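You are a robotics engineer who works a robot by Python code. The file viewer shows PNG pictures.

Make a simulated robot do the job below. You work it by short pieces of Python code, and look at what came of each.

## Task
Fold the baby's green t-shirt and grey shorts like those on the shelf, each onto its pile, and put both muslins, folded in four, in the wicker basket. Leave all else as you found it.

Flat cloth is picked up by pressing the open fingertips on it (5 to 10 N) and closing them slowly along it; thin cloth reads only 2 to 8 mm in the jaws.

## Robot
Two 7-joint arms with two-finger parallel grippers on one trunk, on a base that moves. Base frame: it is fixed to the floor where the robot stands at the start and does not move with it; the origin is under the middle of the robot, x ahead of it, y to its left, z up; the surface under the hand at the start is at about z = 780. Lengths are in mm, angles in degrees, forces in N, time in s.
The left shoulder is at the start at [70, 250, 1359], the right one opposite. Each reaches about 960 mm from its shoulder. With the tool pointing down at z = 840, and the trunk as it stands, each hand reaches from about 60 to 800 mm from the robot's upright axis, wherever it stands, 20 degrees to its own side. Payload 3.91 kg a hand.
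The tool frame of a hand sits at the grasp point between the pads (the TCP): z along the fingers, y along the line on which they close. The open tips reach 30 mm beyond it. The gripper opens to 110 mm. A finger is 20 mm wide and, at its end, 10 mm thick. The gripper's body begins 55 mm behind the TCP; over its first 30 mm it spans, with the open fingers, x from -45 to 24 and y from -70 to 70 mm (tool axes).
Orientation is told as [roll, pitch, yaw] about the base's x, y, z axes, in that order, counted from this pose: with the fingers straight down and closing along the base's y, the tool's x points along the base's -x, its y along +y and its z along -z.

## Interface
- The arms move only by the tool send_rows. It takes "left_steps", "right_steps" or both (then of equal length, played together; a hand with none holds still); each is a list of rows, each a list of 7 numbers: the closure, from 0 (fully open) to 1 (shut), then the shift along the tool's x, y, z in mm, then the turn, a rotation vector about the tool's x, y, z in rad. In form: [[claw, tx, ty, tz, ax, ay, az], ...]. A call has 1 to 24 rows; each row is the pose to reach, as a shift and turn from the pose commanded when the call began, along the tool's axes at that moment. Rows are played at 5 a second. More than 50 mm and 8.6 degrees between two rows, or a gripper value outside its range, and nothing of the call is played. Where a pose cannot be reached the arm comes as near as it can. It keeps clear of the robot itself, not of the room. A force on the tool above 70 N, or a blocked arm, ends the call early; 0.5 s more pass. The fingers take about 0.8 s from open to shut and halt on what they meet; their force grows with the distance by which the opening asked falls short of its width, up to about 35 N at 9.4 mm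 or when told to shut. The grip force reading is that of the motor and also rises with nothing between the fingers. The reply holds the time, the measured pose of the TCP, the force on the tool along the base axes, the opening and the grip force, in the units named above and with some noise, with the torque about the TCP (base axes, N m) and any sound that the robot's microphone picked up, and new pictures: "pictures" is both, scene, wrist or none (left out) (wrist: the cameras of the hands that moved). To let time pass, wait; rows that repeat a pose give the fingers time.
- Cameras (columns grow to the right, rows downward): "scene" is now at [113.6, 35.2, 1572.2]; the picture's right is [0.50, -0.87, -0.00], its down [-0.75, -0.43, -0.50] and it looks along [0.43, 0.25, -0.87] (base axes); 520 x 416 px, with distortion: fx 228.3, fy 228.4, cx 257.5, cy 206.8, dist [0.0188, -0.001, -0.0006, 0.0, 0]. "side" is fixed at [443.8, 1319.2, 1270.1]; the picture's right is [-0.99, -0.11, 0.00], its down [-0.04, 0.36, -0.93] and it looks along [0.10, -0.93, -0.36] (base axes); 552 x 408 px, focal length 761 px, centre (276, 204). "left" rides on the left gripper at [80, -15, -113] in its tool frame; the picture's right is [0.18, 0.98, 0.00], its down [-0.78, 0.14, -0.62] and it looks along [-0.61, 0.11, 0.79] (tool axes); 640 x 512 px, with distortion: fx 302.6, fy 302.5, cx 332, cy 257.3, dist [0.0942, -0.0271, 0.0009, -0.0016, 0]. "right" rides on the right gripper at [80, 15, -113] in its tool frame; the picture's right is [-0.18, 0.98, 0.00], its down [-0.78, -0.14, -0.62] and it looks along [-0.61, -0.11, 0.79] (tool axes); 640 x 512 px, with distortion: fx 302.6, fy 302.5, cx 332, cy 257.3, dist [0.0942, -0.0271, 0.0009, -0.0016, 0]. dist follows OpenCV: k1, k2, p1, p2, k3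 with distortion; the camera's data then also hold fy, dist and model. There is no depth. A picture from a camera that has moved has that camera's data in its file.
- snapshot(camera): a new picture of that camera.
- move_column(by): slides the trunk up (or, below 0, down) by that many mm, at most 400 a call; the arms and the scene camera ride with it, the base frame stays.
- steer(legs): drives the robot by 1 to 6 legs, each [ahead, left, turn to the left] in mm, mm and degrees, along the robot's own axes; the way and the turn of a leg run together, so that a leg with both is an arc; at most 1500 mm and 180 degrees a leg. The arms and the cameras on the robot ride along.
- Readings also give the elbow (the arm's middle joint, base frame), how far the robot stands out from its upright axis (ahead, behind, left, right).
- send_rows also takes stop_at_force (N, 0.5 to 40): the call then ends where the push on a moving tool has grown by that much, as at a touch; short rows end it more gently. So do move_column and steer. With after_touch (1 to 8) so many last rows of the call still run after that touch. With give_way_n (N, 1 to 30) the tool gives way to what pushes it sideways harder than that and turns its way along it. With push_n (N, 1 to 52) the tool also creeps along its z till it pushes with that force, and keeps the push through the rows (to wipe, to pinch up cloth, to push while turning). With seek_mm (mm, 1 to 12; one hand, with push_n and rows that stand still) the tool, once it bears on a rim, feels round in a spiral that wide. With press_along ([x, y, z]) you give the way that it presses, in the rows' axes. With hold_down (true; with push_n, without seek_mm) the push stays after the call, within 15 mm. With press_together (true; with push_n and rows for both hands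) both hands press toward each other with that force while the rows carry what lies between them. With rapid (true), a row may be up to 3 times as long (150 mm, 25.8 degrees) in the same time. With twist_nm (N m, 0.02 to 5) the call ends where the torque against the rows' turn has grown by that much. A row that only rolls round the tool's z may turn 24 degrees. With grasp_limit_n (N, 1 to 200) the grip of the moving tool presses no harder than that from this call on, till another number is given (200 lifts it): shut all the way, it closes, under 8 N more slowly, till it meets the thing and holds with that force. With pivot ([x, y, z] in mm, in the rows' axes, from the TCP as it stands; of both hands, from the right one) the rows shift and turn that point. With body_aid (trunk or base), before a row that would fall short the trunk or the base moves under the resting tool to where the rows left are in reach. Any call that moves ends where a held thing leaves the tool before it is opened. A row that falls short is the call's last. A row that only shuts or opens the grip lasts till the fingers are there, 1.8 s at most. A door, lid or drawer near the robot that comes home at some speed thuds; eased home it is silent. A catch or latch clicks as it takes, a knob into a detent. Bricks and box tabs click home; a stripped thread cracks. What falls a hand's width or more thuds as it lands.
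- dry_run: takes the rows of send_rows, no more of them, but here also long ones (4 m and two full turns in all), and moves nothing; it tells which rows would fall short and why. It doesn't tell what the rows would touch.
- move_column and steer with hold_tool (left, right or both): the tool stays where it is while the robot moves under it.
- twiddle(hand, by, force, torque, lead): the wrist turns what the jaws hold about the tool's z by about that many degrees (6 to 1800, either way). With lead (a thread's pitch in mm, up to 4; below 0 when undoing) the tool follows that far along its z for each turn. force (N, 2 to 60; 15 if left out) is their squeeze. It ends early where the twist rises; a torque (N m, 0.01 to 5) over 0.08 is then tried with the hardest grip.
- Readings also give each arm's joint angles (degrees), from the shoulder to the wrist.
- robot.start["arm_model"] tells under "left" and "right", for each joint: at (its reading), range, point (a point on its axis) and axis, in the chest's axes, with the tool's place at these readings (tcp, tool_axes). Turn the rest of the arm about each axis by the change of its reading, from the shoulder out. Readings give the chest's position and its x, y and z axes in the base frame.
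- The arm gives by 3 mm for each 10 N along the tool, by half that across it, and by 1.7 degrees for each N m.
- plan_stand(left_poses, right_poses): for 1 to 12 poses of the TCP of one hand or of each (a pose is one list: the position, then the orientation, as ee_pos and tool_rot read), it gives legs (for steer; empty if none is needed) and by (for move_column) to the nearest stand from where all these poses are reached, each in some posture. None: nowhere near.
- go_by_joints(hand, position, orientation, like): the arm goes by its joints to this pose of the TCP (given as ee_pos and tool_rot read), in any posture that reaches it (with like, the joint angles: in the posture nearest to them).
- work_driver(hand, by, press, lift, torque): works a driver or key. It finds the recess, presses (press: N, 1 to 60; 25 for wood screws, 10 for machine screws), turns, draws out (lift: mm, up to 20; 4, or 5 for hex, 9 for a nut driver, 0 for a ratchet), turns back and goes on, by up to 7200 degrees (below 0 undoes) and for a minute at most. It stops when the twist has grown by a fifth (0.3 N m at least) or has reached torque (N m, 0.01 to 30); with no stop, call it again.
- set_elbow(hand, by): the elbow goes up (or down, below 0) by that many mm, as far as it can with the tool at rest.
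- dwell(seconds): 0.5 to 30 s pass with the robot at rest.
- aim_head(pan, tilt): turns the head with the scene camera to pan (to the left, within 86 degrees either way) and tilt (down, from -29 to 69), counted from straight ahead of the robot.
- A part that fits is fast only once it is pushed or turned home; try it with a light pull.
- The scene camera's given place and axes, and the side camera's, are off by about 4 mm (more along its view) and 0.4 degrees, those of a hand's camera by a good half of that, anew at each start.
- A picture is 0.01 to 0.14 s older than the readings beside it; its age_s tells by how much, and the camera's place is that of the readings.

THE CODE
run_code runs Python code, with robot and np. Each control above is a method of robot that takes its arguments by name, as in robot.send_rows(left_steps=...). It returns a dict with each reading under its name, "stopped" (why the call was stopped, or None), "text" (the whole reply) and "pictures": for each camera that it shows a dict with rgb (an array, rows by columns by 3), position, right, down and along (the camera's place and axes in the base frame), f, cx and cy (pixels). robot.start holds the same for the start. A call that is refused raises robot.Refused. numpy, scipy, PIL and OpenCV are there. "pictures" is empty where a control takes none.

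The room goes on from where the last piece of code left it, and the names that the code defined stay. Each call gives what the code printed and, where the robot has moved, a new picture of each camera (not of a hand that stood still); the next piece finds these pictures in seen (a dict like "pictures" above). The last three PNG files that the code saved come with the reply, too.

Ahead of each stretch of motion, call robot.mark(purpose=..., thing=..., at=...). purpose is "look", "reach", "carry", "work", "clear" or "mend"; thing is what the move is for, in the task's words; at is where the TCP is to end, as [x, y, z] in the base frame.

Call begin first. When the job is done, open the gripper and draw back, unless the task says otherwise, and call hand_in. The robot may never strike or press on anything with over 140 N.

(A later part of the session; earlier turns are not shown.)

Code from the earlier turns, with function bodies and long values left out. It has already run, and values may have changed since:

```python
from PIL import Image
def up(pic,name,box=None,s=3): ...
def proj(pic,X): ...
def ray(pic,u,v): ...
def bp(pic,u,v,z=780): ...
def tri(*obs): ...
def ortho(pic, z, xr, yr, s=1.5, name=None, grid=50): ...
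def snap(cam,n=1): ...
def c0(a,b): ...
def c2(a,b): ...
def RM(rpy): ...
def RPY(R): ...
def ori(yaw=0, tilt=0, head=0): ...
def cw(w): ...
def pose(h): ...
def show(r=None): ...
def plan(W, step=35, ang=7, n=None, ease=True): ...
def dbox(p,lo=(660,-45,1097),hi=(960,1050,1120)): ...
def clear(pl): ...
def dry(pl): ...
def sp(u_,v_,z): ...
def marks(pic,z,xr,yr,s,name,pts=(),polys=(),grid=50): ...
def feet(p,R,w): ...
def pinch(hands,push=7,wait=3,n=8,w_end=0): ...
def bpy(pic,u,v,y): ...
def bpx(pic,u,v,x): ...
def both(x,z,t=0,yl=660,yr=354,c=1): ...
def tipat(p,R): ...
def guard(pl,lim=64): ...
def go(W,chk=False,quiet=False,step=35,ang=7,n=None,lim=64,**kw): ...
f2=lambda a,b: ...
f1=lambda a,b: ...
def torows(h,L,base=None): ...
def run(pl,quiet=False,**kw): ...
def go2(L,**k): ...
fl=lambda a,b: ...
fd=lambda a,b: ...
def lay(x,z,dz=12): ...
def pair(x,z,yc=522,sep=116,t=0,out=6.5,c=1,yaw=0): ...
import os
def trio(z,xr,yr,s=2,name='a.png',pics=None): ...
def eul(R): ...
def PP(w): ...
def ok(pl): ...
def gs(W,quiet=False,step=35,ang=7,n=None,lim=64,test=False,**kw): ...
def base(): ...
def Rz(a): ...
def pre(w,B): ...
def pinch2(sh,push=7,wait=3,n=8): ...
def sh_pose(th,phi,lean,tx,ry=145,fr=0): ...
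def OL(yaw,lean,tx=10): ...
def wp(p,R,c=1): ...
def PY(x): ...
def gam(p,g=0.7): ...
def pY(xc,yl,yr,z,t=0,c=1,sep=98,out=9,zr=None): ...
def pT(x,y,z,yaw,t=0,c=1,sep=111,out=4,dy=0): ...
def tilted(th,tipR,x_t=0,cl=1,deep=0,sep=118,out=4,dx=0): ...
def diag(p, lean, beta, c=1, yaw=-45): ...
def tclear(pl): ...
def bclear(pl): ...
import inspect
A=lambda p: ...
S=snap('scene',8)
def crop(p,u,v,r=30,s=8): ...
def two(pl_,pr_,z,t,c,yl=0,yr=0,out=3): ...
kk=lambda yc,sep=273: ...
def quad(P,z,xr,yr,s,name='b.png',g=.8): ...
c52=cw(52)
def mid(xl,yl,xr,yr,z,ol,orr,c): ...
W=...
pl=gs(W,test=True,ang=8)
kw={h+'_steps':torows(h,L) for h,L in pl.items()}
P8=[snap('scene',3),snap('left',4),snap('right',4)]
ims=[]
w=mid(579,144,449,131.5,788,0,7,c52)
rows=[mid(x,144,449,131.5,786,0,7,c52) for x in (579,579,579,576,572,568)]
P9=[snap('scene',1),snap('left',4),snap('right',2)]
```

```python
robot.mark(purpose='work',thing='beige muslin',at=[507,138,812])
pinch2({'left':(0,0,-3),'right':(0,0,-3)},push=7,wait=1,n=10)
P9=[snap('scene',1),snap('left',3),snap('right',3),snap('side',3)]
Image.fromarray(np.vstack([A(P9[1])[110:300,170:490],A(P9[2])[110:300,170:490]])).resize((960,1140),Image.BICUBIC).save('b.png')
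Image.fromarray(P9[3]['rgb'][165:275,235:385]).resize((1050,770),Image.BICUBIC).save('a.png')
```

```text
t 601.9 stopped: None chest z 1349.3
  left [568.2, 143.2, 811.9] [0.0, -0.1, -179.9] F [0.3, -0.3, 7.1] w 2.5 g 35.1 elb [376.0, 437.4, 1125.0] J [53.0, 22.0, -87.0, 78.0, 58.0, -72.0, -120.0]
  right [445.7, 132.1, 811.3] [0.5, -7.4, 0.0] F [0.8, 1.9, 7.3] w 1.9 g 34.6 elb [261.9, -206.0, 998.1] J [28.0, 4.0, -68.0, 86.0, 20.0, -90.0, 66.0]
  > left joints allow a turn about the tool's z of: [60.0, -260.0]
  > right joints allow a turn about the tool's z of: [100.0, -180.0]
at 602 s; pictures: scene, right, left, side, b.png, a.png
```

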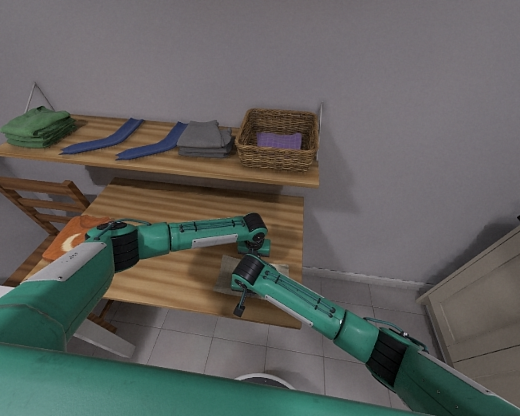

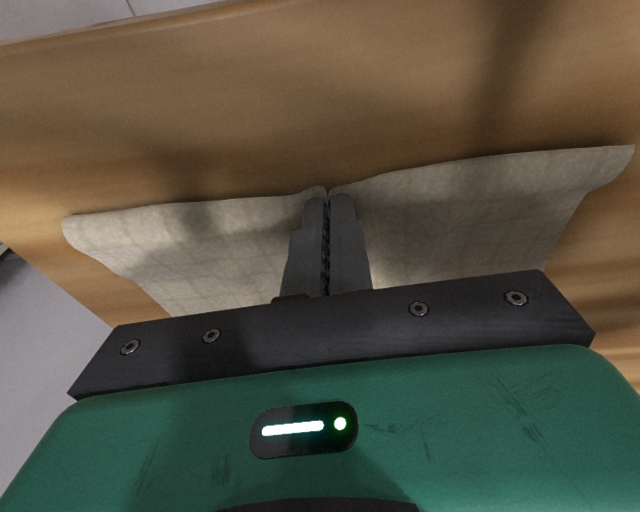

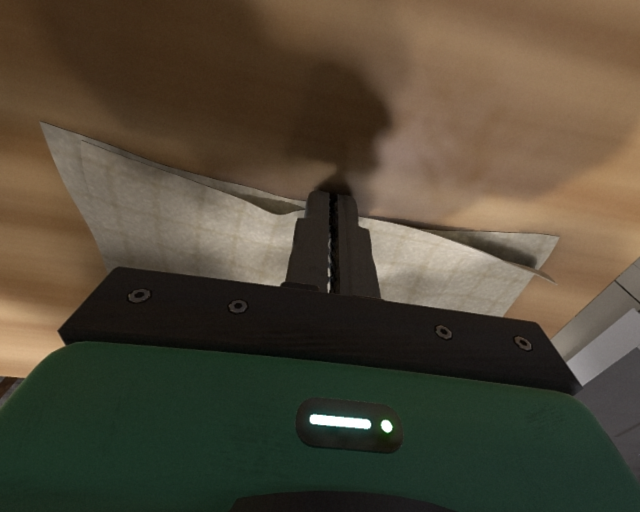

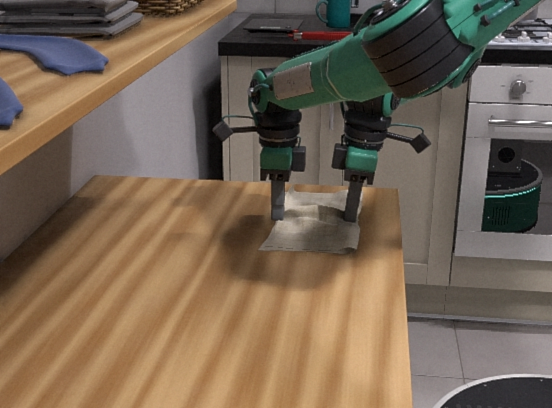

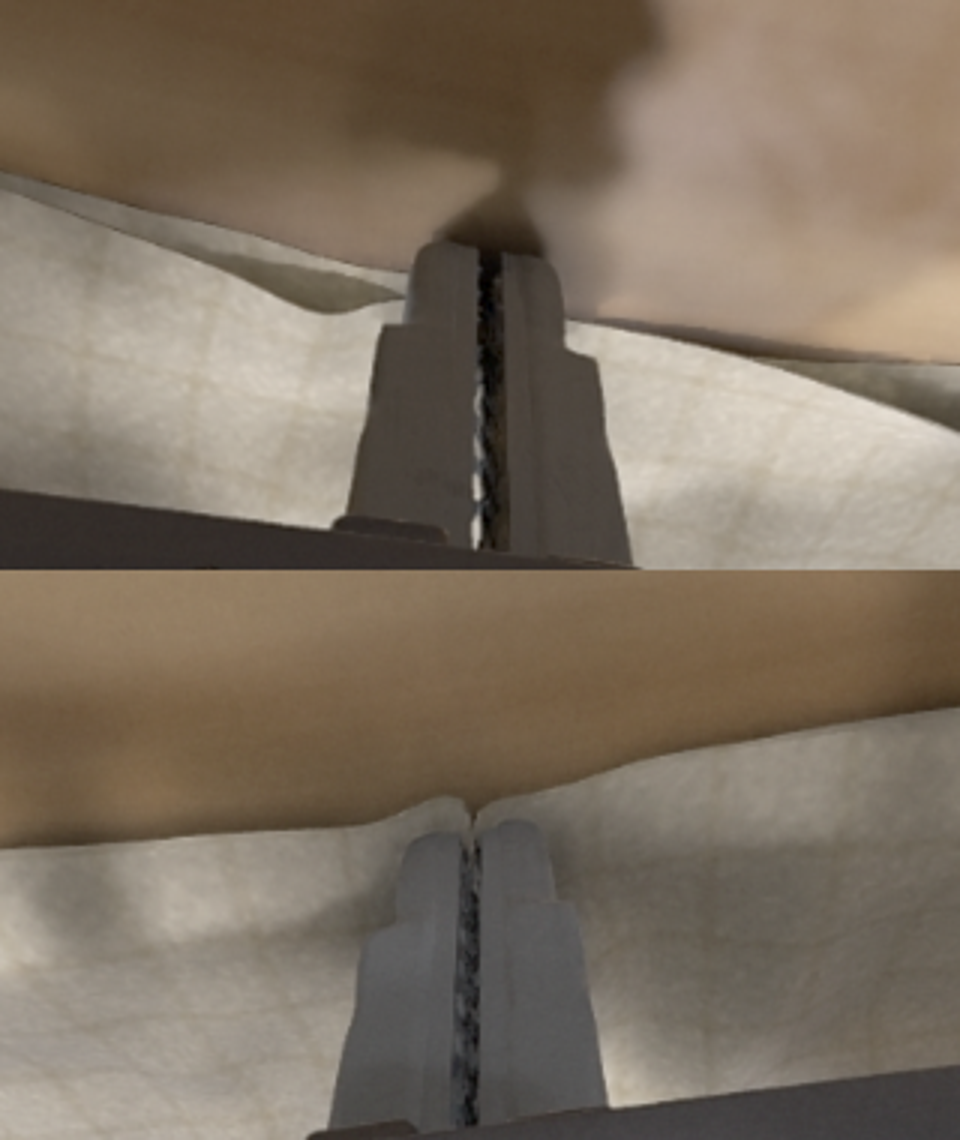

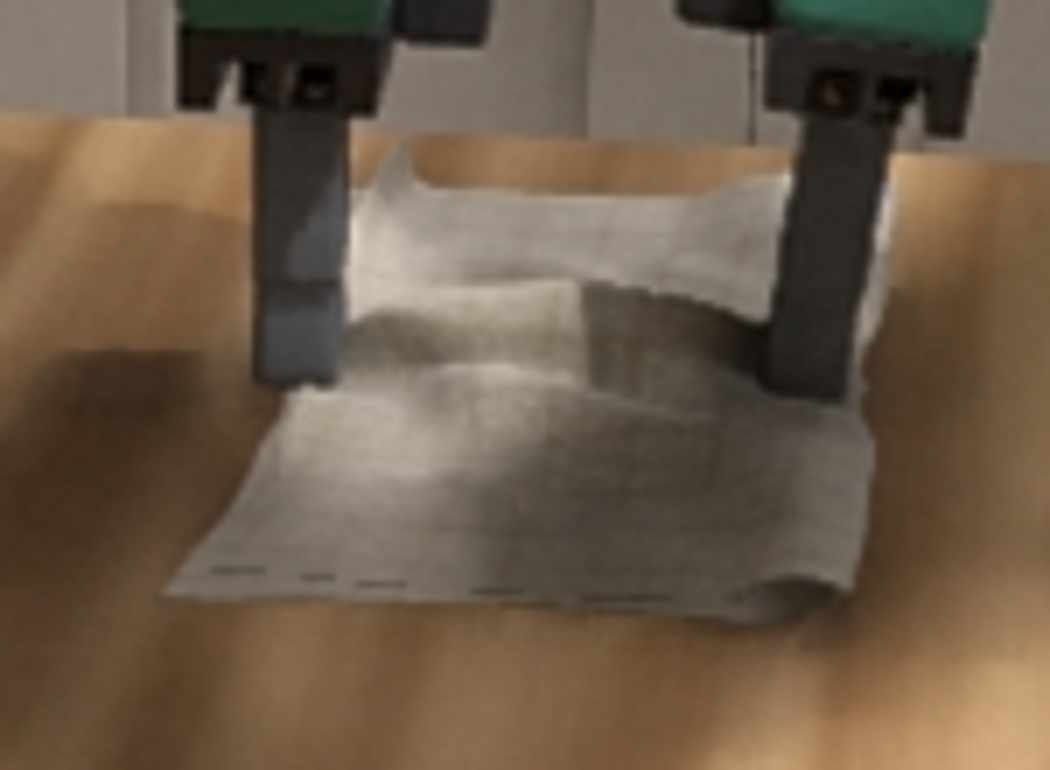

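```python
print(bp(P9[1],40,122,783),bp(P9[1],560,237,783),bp(P9[1],82,140,784))
robot.mark(purpose='work',thing='beige muslin',at=[470,138,965])
pL,RL=pose('left'); pR,RR=pose('right')
W=[((pL+d,RL,1),(pR+d,RR,1)) for d in (np.array(v,float) for v in [(-1,0,30),(-10,0,85),(-36,0,150)])]
gs(W,step=20)
PA=[snap('scene',2),snap('left',3),snap('right',3),snap('side',3)]
Image.fromarray(np.vstack([A(PA[1])[60:300,170:490],A(PA[2])[60:300,170:490]])).resize((800,1200),Image.BICUBIC).save('b.png')
Image.fromarray(A(PA[3])[70:275,235:435]).resize((1000,1025),Image.BICUBIC).save('a.png')
```

```text
[588.51849215 270.16325692 783.        ] [575.66998724  17.89713694 783.        ] [584.5132659  255.42503335 784.        ]
left rows 9 wrist-shelf 101 cam-shelf 53 body-shelf 100 | min z cam 935 body 877 tips 792
right rows 9 wrist-shelf 246 cam-shelf 333 body-shelf 208 | min z cam 923 body 872 tips 790
t 604.2 stopped: None chest z 1349.0
  left [531.4, 144.0, 963.9] [0.0, 0.0, -179.9] F [0.6, -0.5, 0.1] w 2.5 g 34.5 elb [386.9, 485.1, 1179.0] J [61.0, 30.0, -82.0, 101.0, 64.0, -88.0, -109.0]
  right [409.4, 132.6, 962.0] [0.1, -7.4, 0.0] F [0.9, 1.2, -0.2] w 1.9 g 35.1 elb [282.0, -196.0, 1010.0] J [31.0, 3.0, -64.0, 107.0, 24.0, -113.0, 72.0]
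  > left joints allow a turn about the tool's z of: [60.0, -300.0]
  > right joints allow a turn about the tool's z of: [110.0, -180.0]
at 607 s; pictures: scene, right, left, side, b.png, a.png
```

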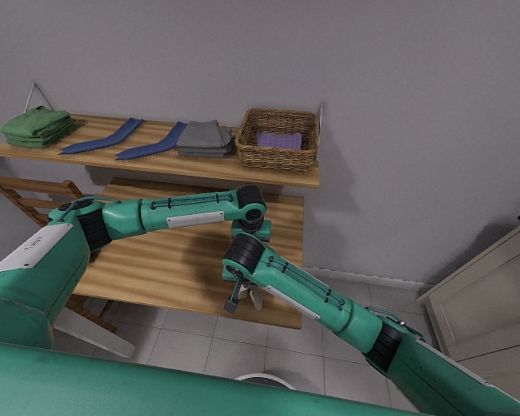

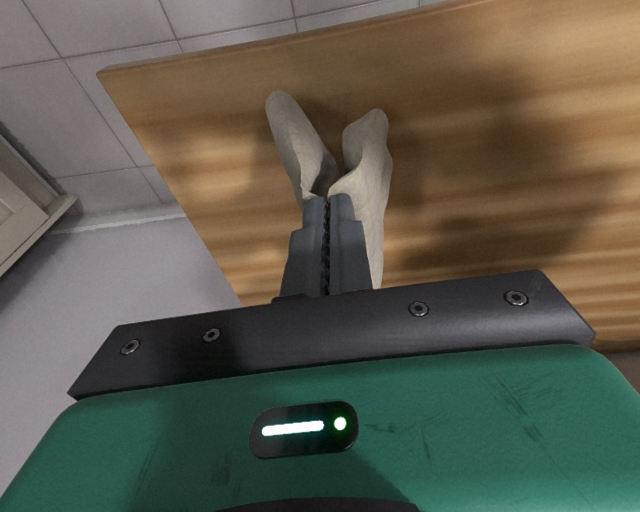

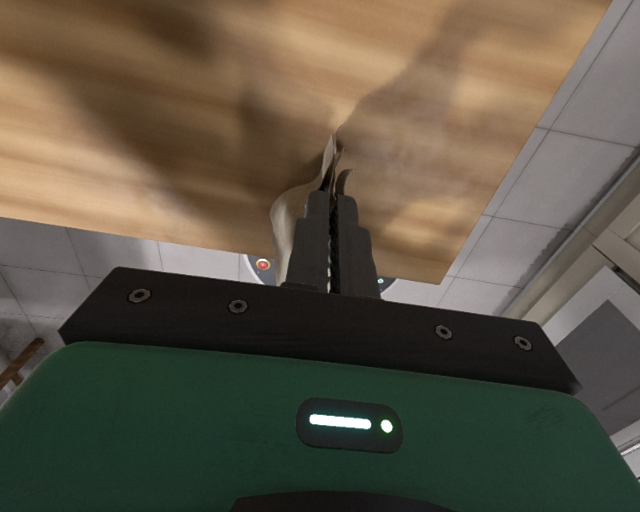

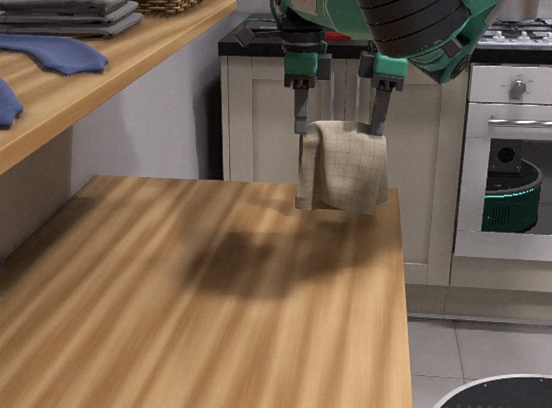

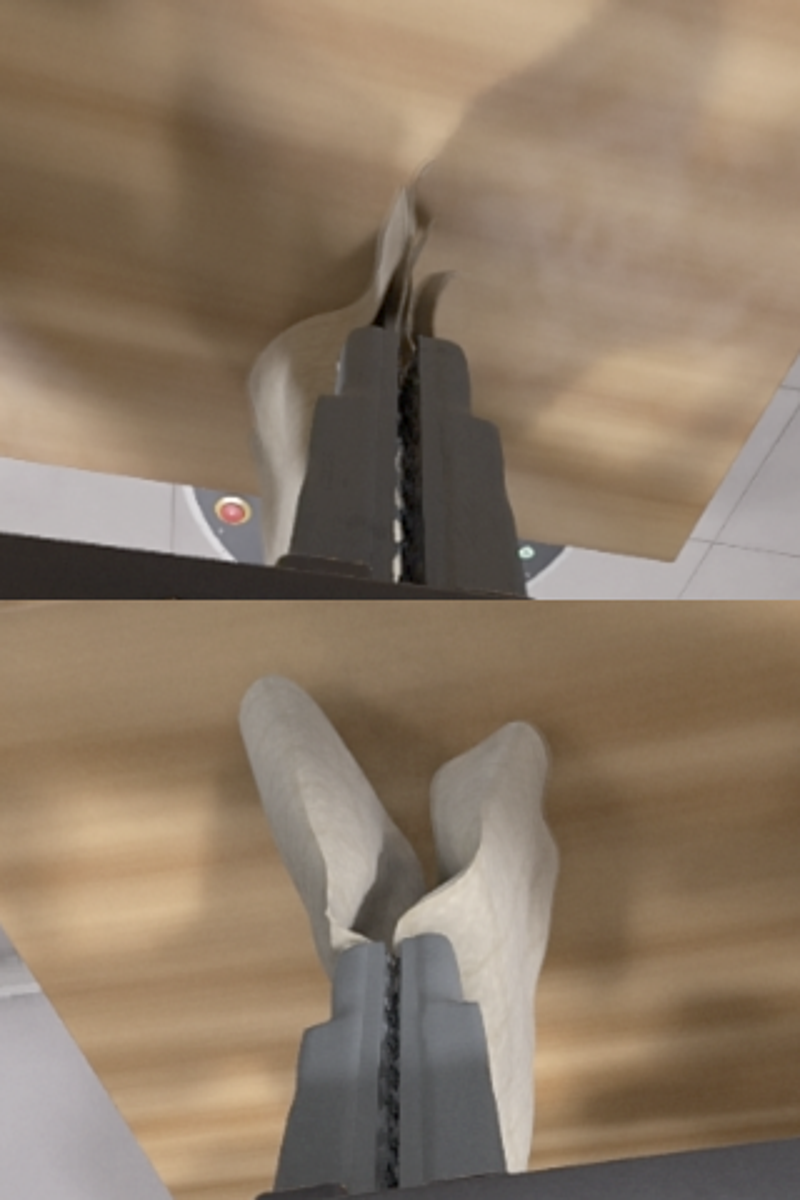

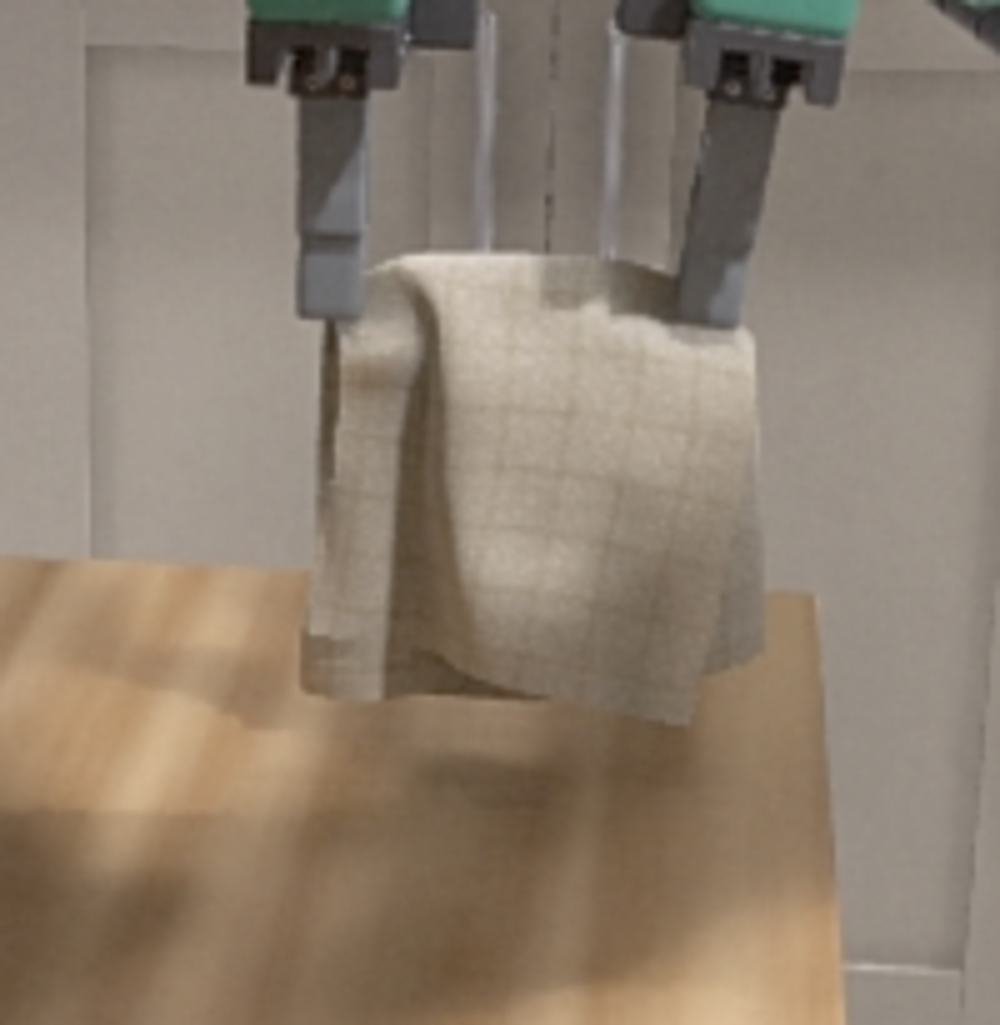

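```python
print(bpy(PA[3],373.5,214.5,160),bpy(PA[3],296,208,145))
robot.mark(purpose='carry',thing='beige muslin',at=[625,92,1385])
W=[pair(478,975,yc=135,sep=127,t=4,out=4,yaw=-60),pair(495,1050,yc=122,sep=134,t=18,out=4,yaw=-24),pair(520,1150,yc=105,sep=136,t=32,out=4,yaw=-2),pair(568,1275,yc=95,sep=136,t=38,out=4),pair(645,1362,yc=92,sep=136,t=38,out=4)]
pl=gs(W,step=30,test=True); bclear(pl)
print([round(float(np.linalg.norm((a[0]+30*a[1][:,2])-(b[0]+30*b[1][:,2]))),1) for a,b in zip(pl['left'],pl['right'])])
```

```text
[410. 160. 809.] [538. 145. 809.]
left rows 23 wrist-shelf 132 cam-shelf 50 body-shelf 68 | min z cam 1080 body 1022 tips 938
right rows 23 wrist-shelf 269 cam-shelf 269 body-shelf 145 | min z cam 1068 body 1017 tips 935
ok
left rim 108 max x 649
right rim 174 max x 649
[119.7, 121.5, 123.2, 125.0, 127.3, 128.8, 129.3, 129.9, 131.2, 133.1, 134.9, 135.4, 135.6, 135.9, 136.4, 136.5, 136.3, 136.0, 136.0, 136.0, 136.0, 136.0, 136.0]
at 607 s; pictures: scene, side
```

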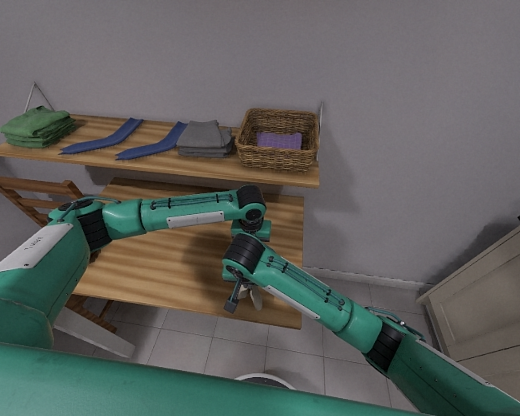

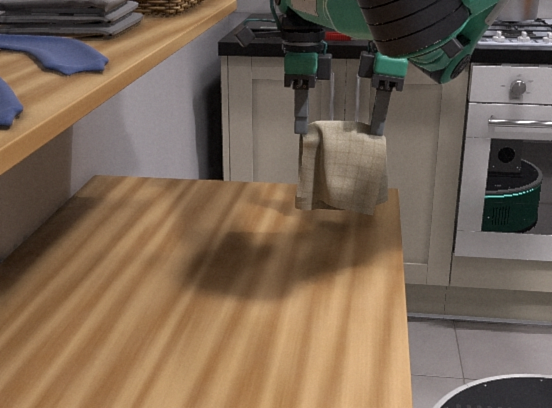

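```python
W=[pair(470,970,yc=135,sep=126,t=4,out=4,yaw=-60),pair(490,1050,yc=122,sep=132,t=18,out=4,yaw=-24),pair(520,1150,yc=105,sep=134,t=32,out=4,yaw=-2),pair(568,1275,yc=95,sep=134,t=38,out=4),pair(645,1362,yc=92,sep=134,t=38,out=4)]
gs(W,step=30)
PB=[snap('scene',4),snap('left',3),snap('right',3)]
Image.fromarray(np.hstack([A(PB[1]),A(PB[2])])).save('b.png')
Image.fromarray(A(PB[0])[0:200,170:390]).resize((1100,1000),Image.BICUBIC).save('a.png')
```

```text
left rows 23 wrist-shelf 133 cam-shelf 53 body-shelf 76 | min z cam 1079 body 1021 tips 937
right rows 23 wrist-shelf 274 cam-shelf 269 body-shelf 150 | min z cam 1067 body 1016 tips 934
t 611.7 stopped: None chest z 1349.3
  left [625.9, 159.4, 1385.6] [38.0, -2.8, -92.7] F [0.0, -0.8, 0.2] w 2.5 g 34.8 elb [424.8, 493.0, 1370.2] J [92.0, 30.0, -63.0, 107.0, 63.0, -101.0, -24.0]
  right [627.8, 23.4, 1385.4] [-37.7, -3.0, 92.4] F [0.7, 1.6, -1.4] w 1.9 g 34.9 elb [435.9, -336.9, 1428.0] J [101.0, 24.0, -75.0, 102.0, 68.0, -94.0, -16.0]
  > left joints allow a turn about the tool's z of: [150.0, -200.0]
  > right joints allow a turn about the tool's z of: [200.0, -160.0]
at 613 s; pictures: scene, right, left, side, b.png, a.png
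```

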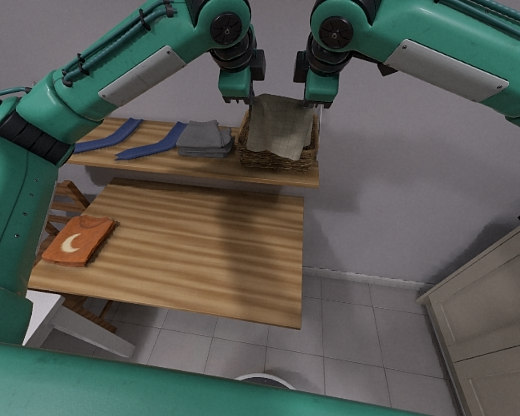

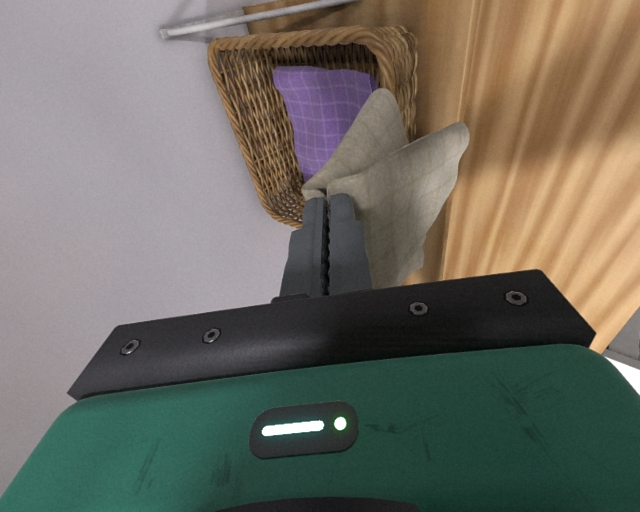

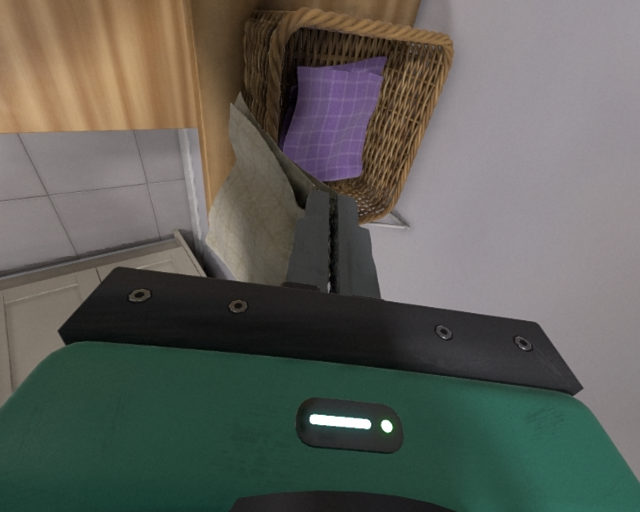

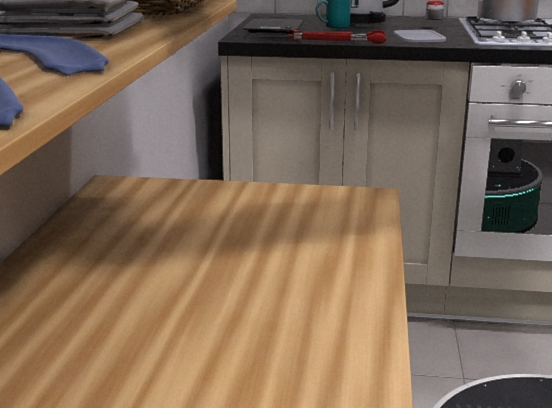

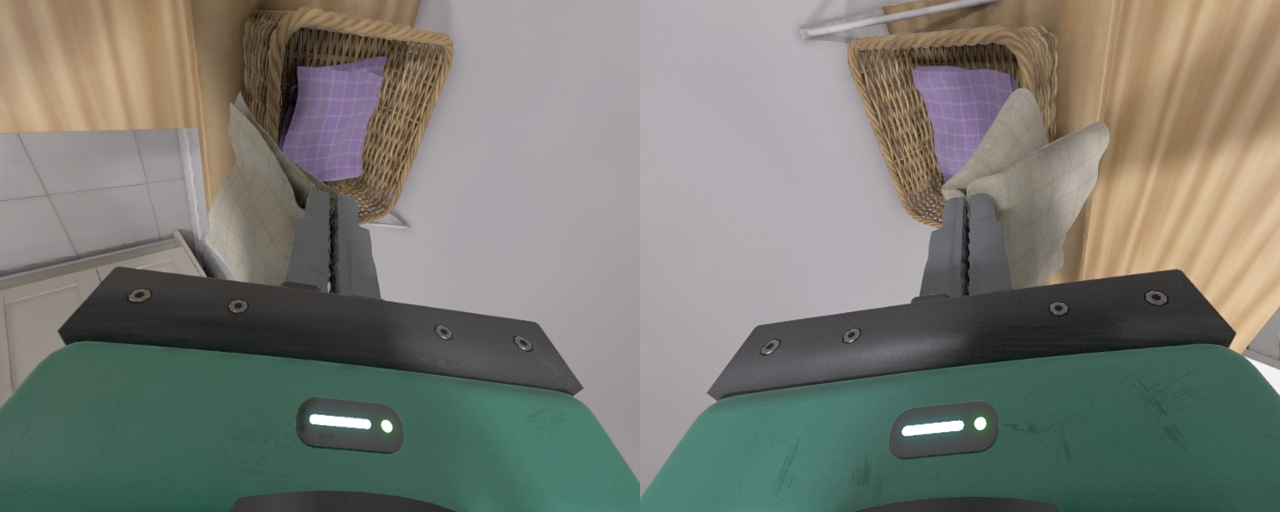

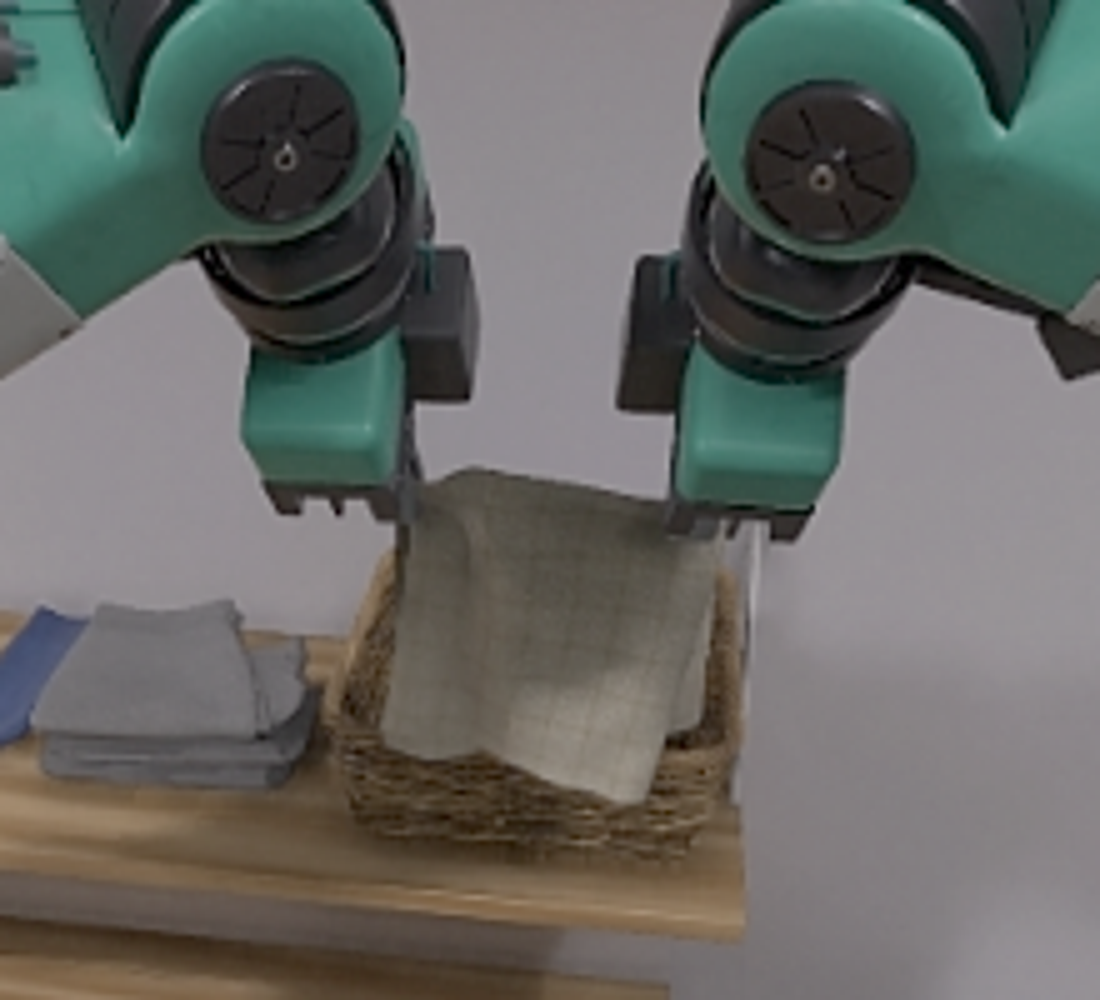

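```python
print('near half, right',tri((PB[2],466,125),(PB[0],298,160.5)))
print('far half, right',tri((PB[2],386,89),(PB[0],310,145.5)))
print('left corner',tri((PB[1],231,103),(PB[0],247,149)), tri((PB[1],240,92),(PB[0],247,148)))
for h in ('left','right'):
    p,R=pose(h); print(h,(p+30*R[:,2]).round(1))
print('purple far corners',tri((PB[1],386,57),(L_b,0,0)) if False else '')
# basket floor: purple corners from both hand cams
print(tri((PB[1],361,176),(PB[2],274,68)), tri((PB[1],298,66),(S,0,0)) if False else '')
quad([PB[1],PB[2],PB[1],PB[2]],1132,(690,970),(-50,230),2,'a.png')
```

```text
near half, right (array([ 626.7,   31.9, 1220.2]), [1.7, 1.7])
far half, right (array([ 686. ,    3.1, 1229.6]), [2.9, 2.9])
left corner (array([ 649.2,  166.2, 1226.6]), [0.8, 0.8]) (array([ 660.6,  169.9, 1220.6]), [1.1, 1.1])
left [ 644.3  157.4 1362. ]
right [ 646.1   25.4 1361.7]
purple far corners 
(array([ 916.3,   11.2, 1130.1]), [0.4, 0.4])
at 613 s; pictures: a.png
```

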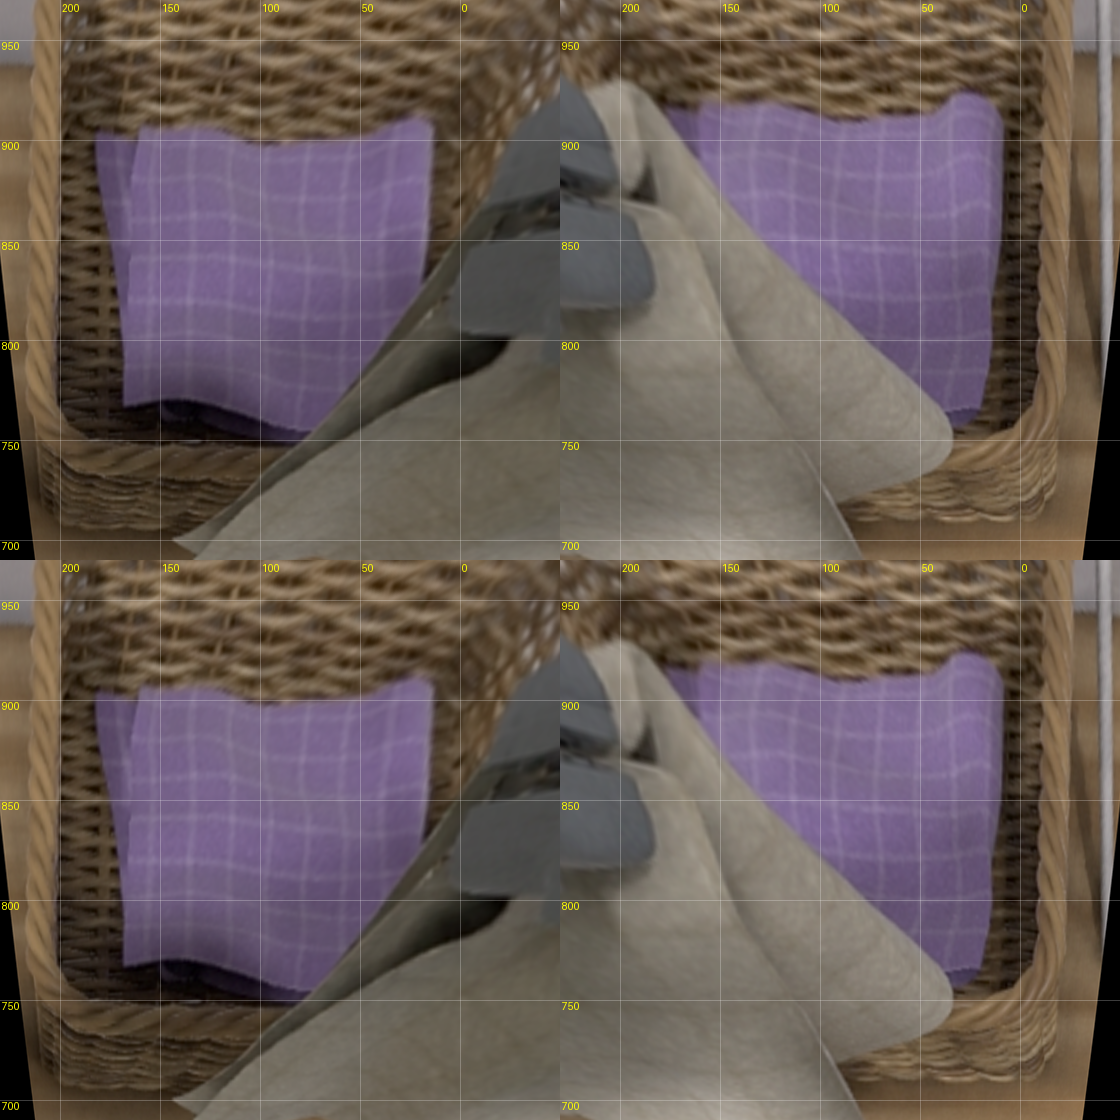

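```python
kq=dict(yc=92,sep=135,out=4)
robot.mark(purpose='carry',thing='beige muslin',at=[886,92,1306])
W=[pair(775,1366,t=38,**kq),pair(856,1340,t=38,**kq),pair(886,1305,t=38,yaw=2,**kq),pair(905,1283,t=38,yaw=5,**kq)]
pl=gs(W,step=24,test=True); bclear(pl)
run(pl)
PC=[snap('scene',4),snap('left',3),snap('right',3)]
Image.fromarray(np.hstack([A(PC[1])[0:320,100:460],A(PC[2])[0:320,200:560]])).resize((1440,640),Image.BICUBIC).save('b.png')
Image.fromarray(A(PC[0])[50:190,210:350]).resize((980,980),Image.BICUBIC).save('a.png')
```

```text
left rows 14 wrist-shelf 336 cam-shelf 262 body-shelf 185 | min z cam 1382 body 1305 tips 1276
right rows 14 wrist-shelf 336 cam-shelf 263 body-shelf 185 | min z cam 1382 body 1305 tips 1276
ok
left rim 101 max x 904
right rim 98 max x 917
t 616.0 stopped: None chest z 1348.6
  left [880.3, 159.9, 1306.9] [38.2, -3.3, -87.6] F [0.6, -2.3, 0.4] w 2.5 g 34.8 elb [467.1, 371.2, 1355.1] J [90.0, 12.0, -68.0, 53.0, 53.0, -76.0, -48.0]
  right [894.1, 21.5, 1307.1] [-38.4, -3.2, 97.5] F [0.1, 3.8, -0.9] w 1.9 g 35.2 elb [469.0, -204.0, 1385.0] J [94.0, 4.0, -77.0, 42.0, 66.0, -67.0, -58.0]
  > left joints allow a turn about the tool's z of: [120.0, -260.0]
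  > right joints allow a turn about the tool's z of: [240.0, -110.0]
at 616 s; pictures: scene, right, left, side, b.png, a.png
```

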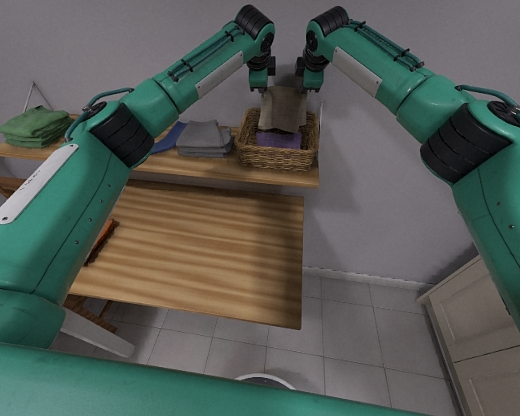

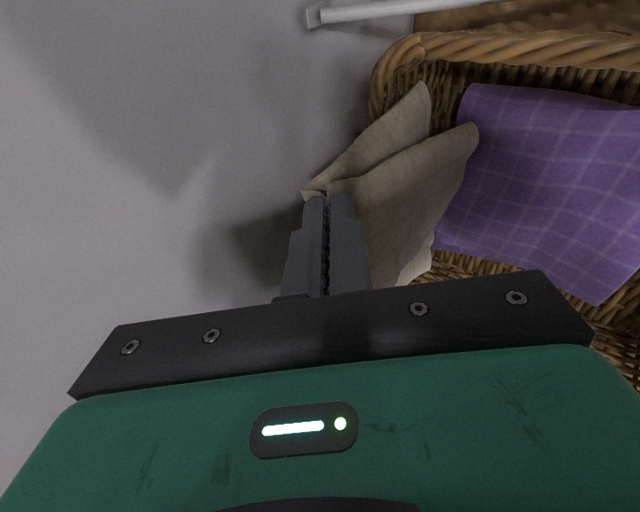

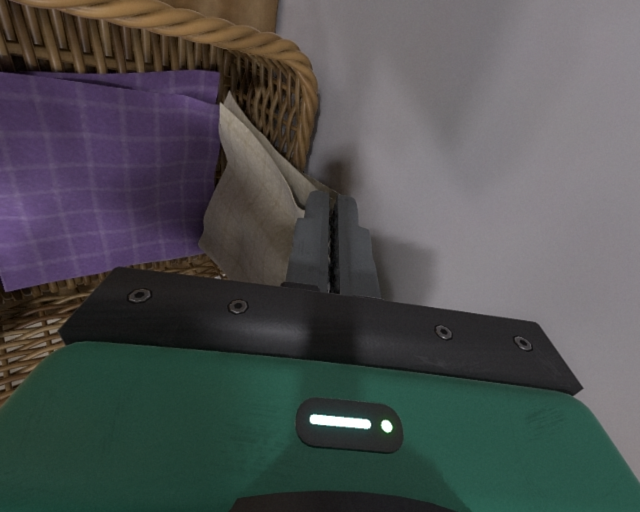

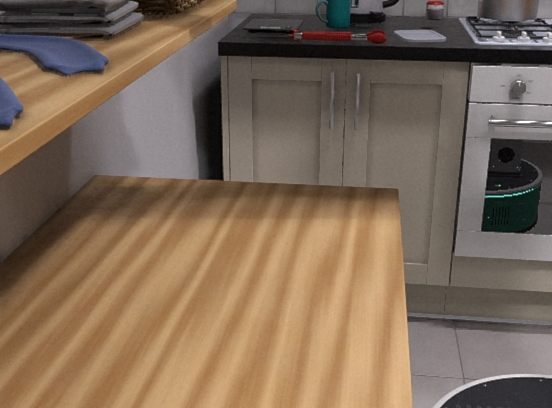

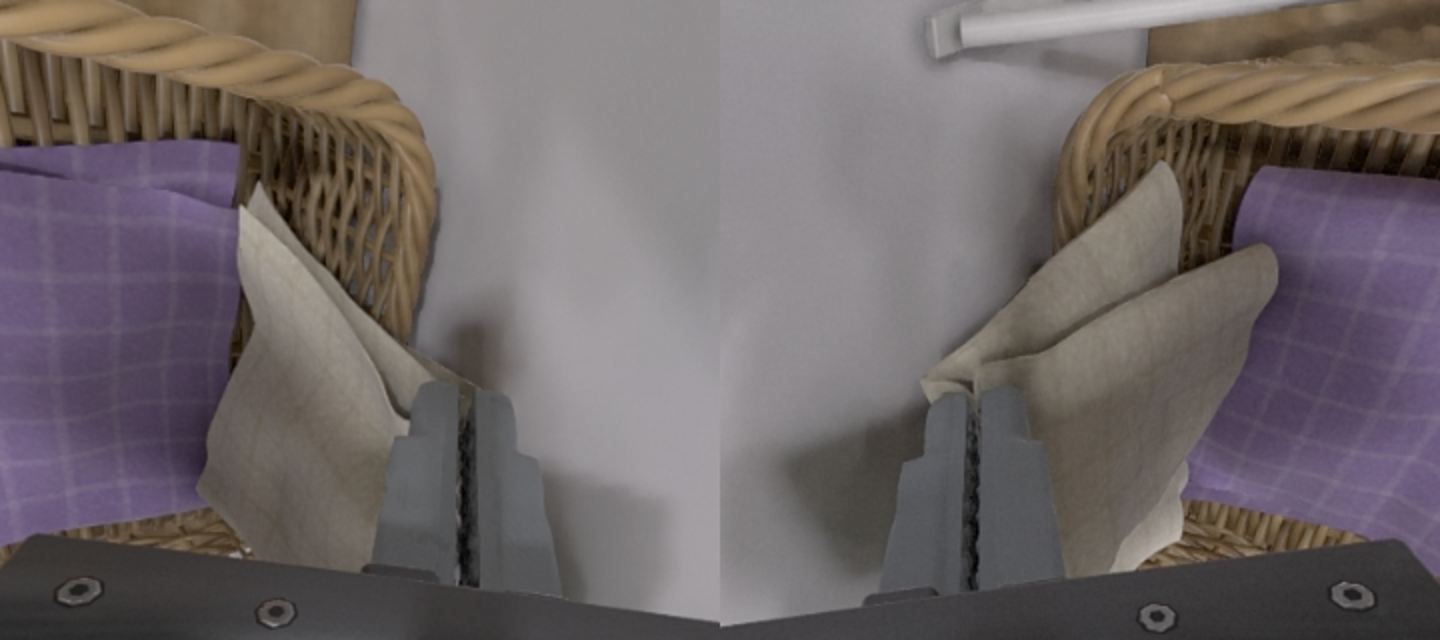

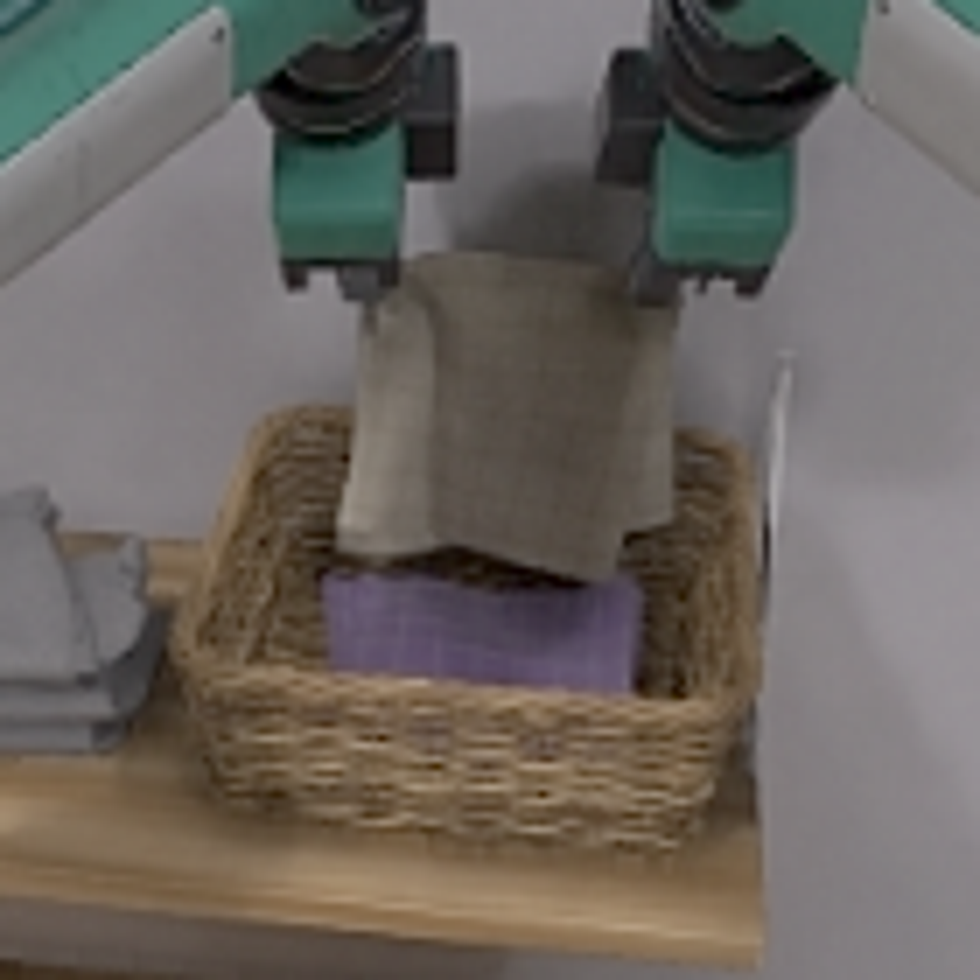

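```python
print('near half, right',tri((PC[2],476,123),(PC[0],297,133.3)))
print('far half, right',tri((PC[2],422,81),(PC[0],306,124.7)))
print('left corner',tri((PC[1],220,103),(PC[0],258,128.5)))
print('purple far right',tri((PC[2],472,84),(PC[0],301,132)), 'far left',tri((PC[1],219,71),(PC[0],256,131.5)))
```

```text
near half, right (array([ 887.2,   29.5, 1143.6]), [0.2, 0.2])
far half, right (array([9.2480e+02, 4.0000e-01, 1.1582e+03]), [0.2, 0.2])
left corner (array([ 894.8,  168.6, 1148.6]), [2.2, 2.2])
purple far right (array([ 898.4,   11. , 1140.7]), [5.1, 5.1]) far left (array([ 904.5,  180.5, 1128.5]), [1.2, 1.2])
at 616 s; pictures: none, as the robot has not moved
```

```python
kq=dict(yc=92,sep=132,out=4)
robot.mark(purpose='carry',thing='beige muslin',at=[835,92,1272])
W=[pair(902,1274,t=37,yaw=5,**kq),pair(876,1267,t=35,yaw=4,**kq),pair(850,1246,t=30,yaw=3,**kq)]
pl=gs(W,step=12,test=True); bclear(pl)
run(pl)
PD=[snap('scene',4),snap('left',3),snap('right',3)]
Image.fromarray(np.hstack([A(PD[1])[0:320,140:500],A(PD[2])[0:320,170:530]])).resize((1440,640),Image.BICUBIC).save('b.png')
Image.fromarray(A(PD[0])[50:190,210:350]).resize((980,980),Image.BICUBIC).save('a.png')
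```

```text
left rows 7 wrist-shelf 316 cam-shelf 237 body-shelf 163 | min z cam 1357 body 1283 tips 1240
right rows 7 wrist-shelf 316 cam-shelf 238 body-shelf 163 | min z cam 1357 body 1283 tips 1240
ok
left rim 79 max x 903
right rim 76 max x 918
t 618.5 stopped: None chest z 1349.4
  left [831.8, 159.6, 1272.5] [30.1, -3.5, -88.5] F [0.5, -0.6, 0.5] w 2.5 g 35.0 elb [461.0, 399.9, 1336.1] J [87.0, 16.0, -68.0, 63.0, 58.0, -83.0, -45.0]
  right [838.3, 23.2, 1271.9] [-29.8, -3.6, 95.3] F [0.6, 1.7, -0.4] w 1.9 g 34.1 elb [467.9, -238.8, 1367.0] J [92.0, 9.0, -77.0, 55.0, 67.0, -76.0, -49.0]
  > left joints allow a turn about the tool's z of: [130.0, -260.0]
  > right joints allow a turn about the tool's z of: [230.0, -120.0]
at 619 s; pictures: scene, right, left, side, b.png, a.png
```

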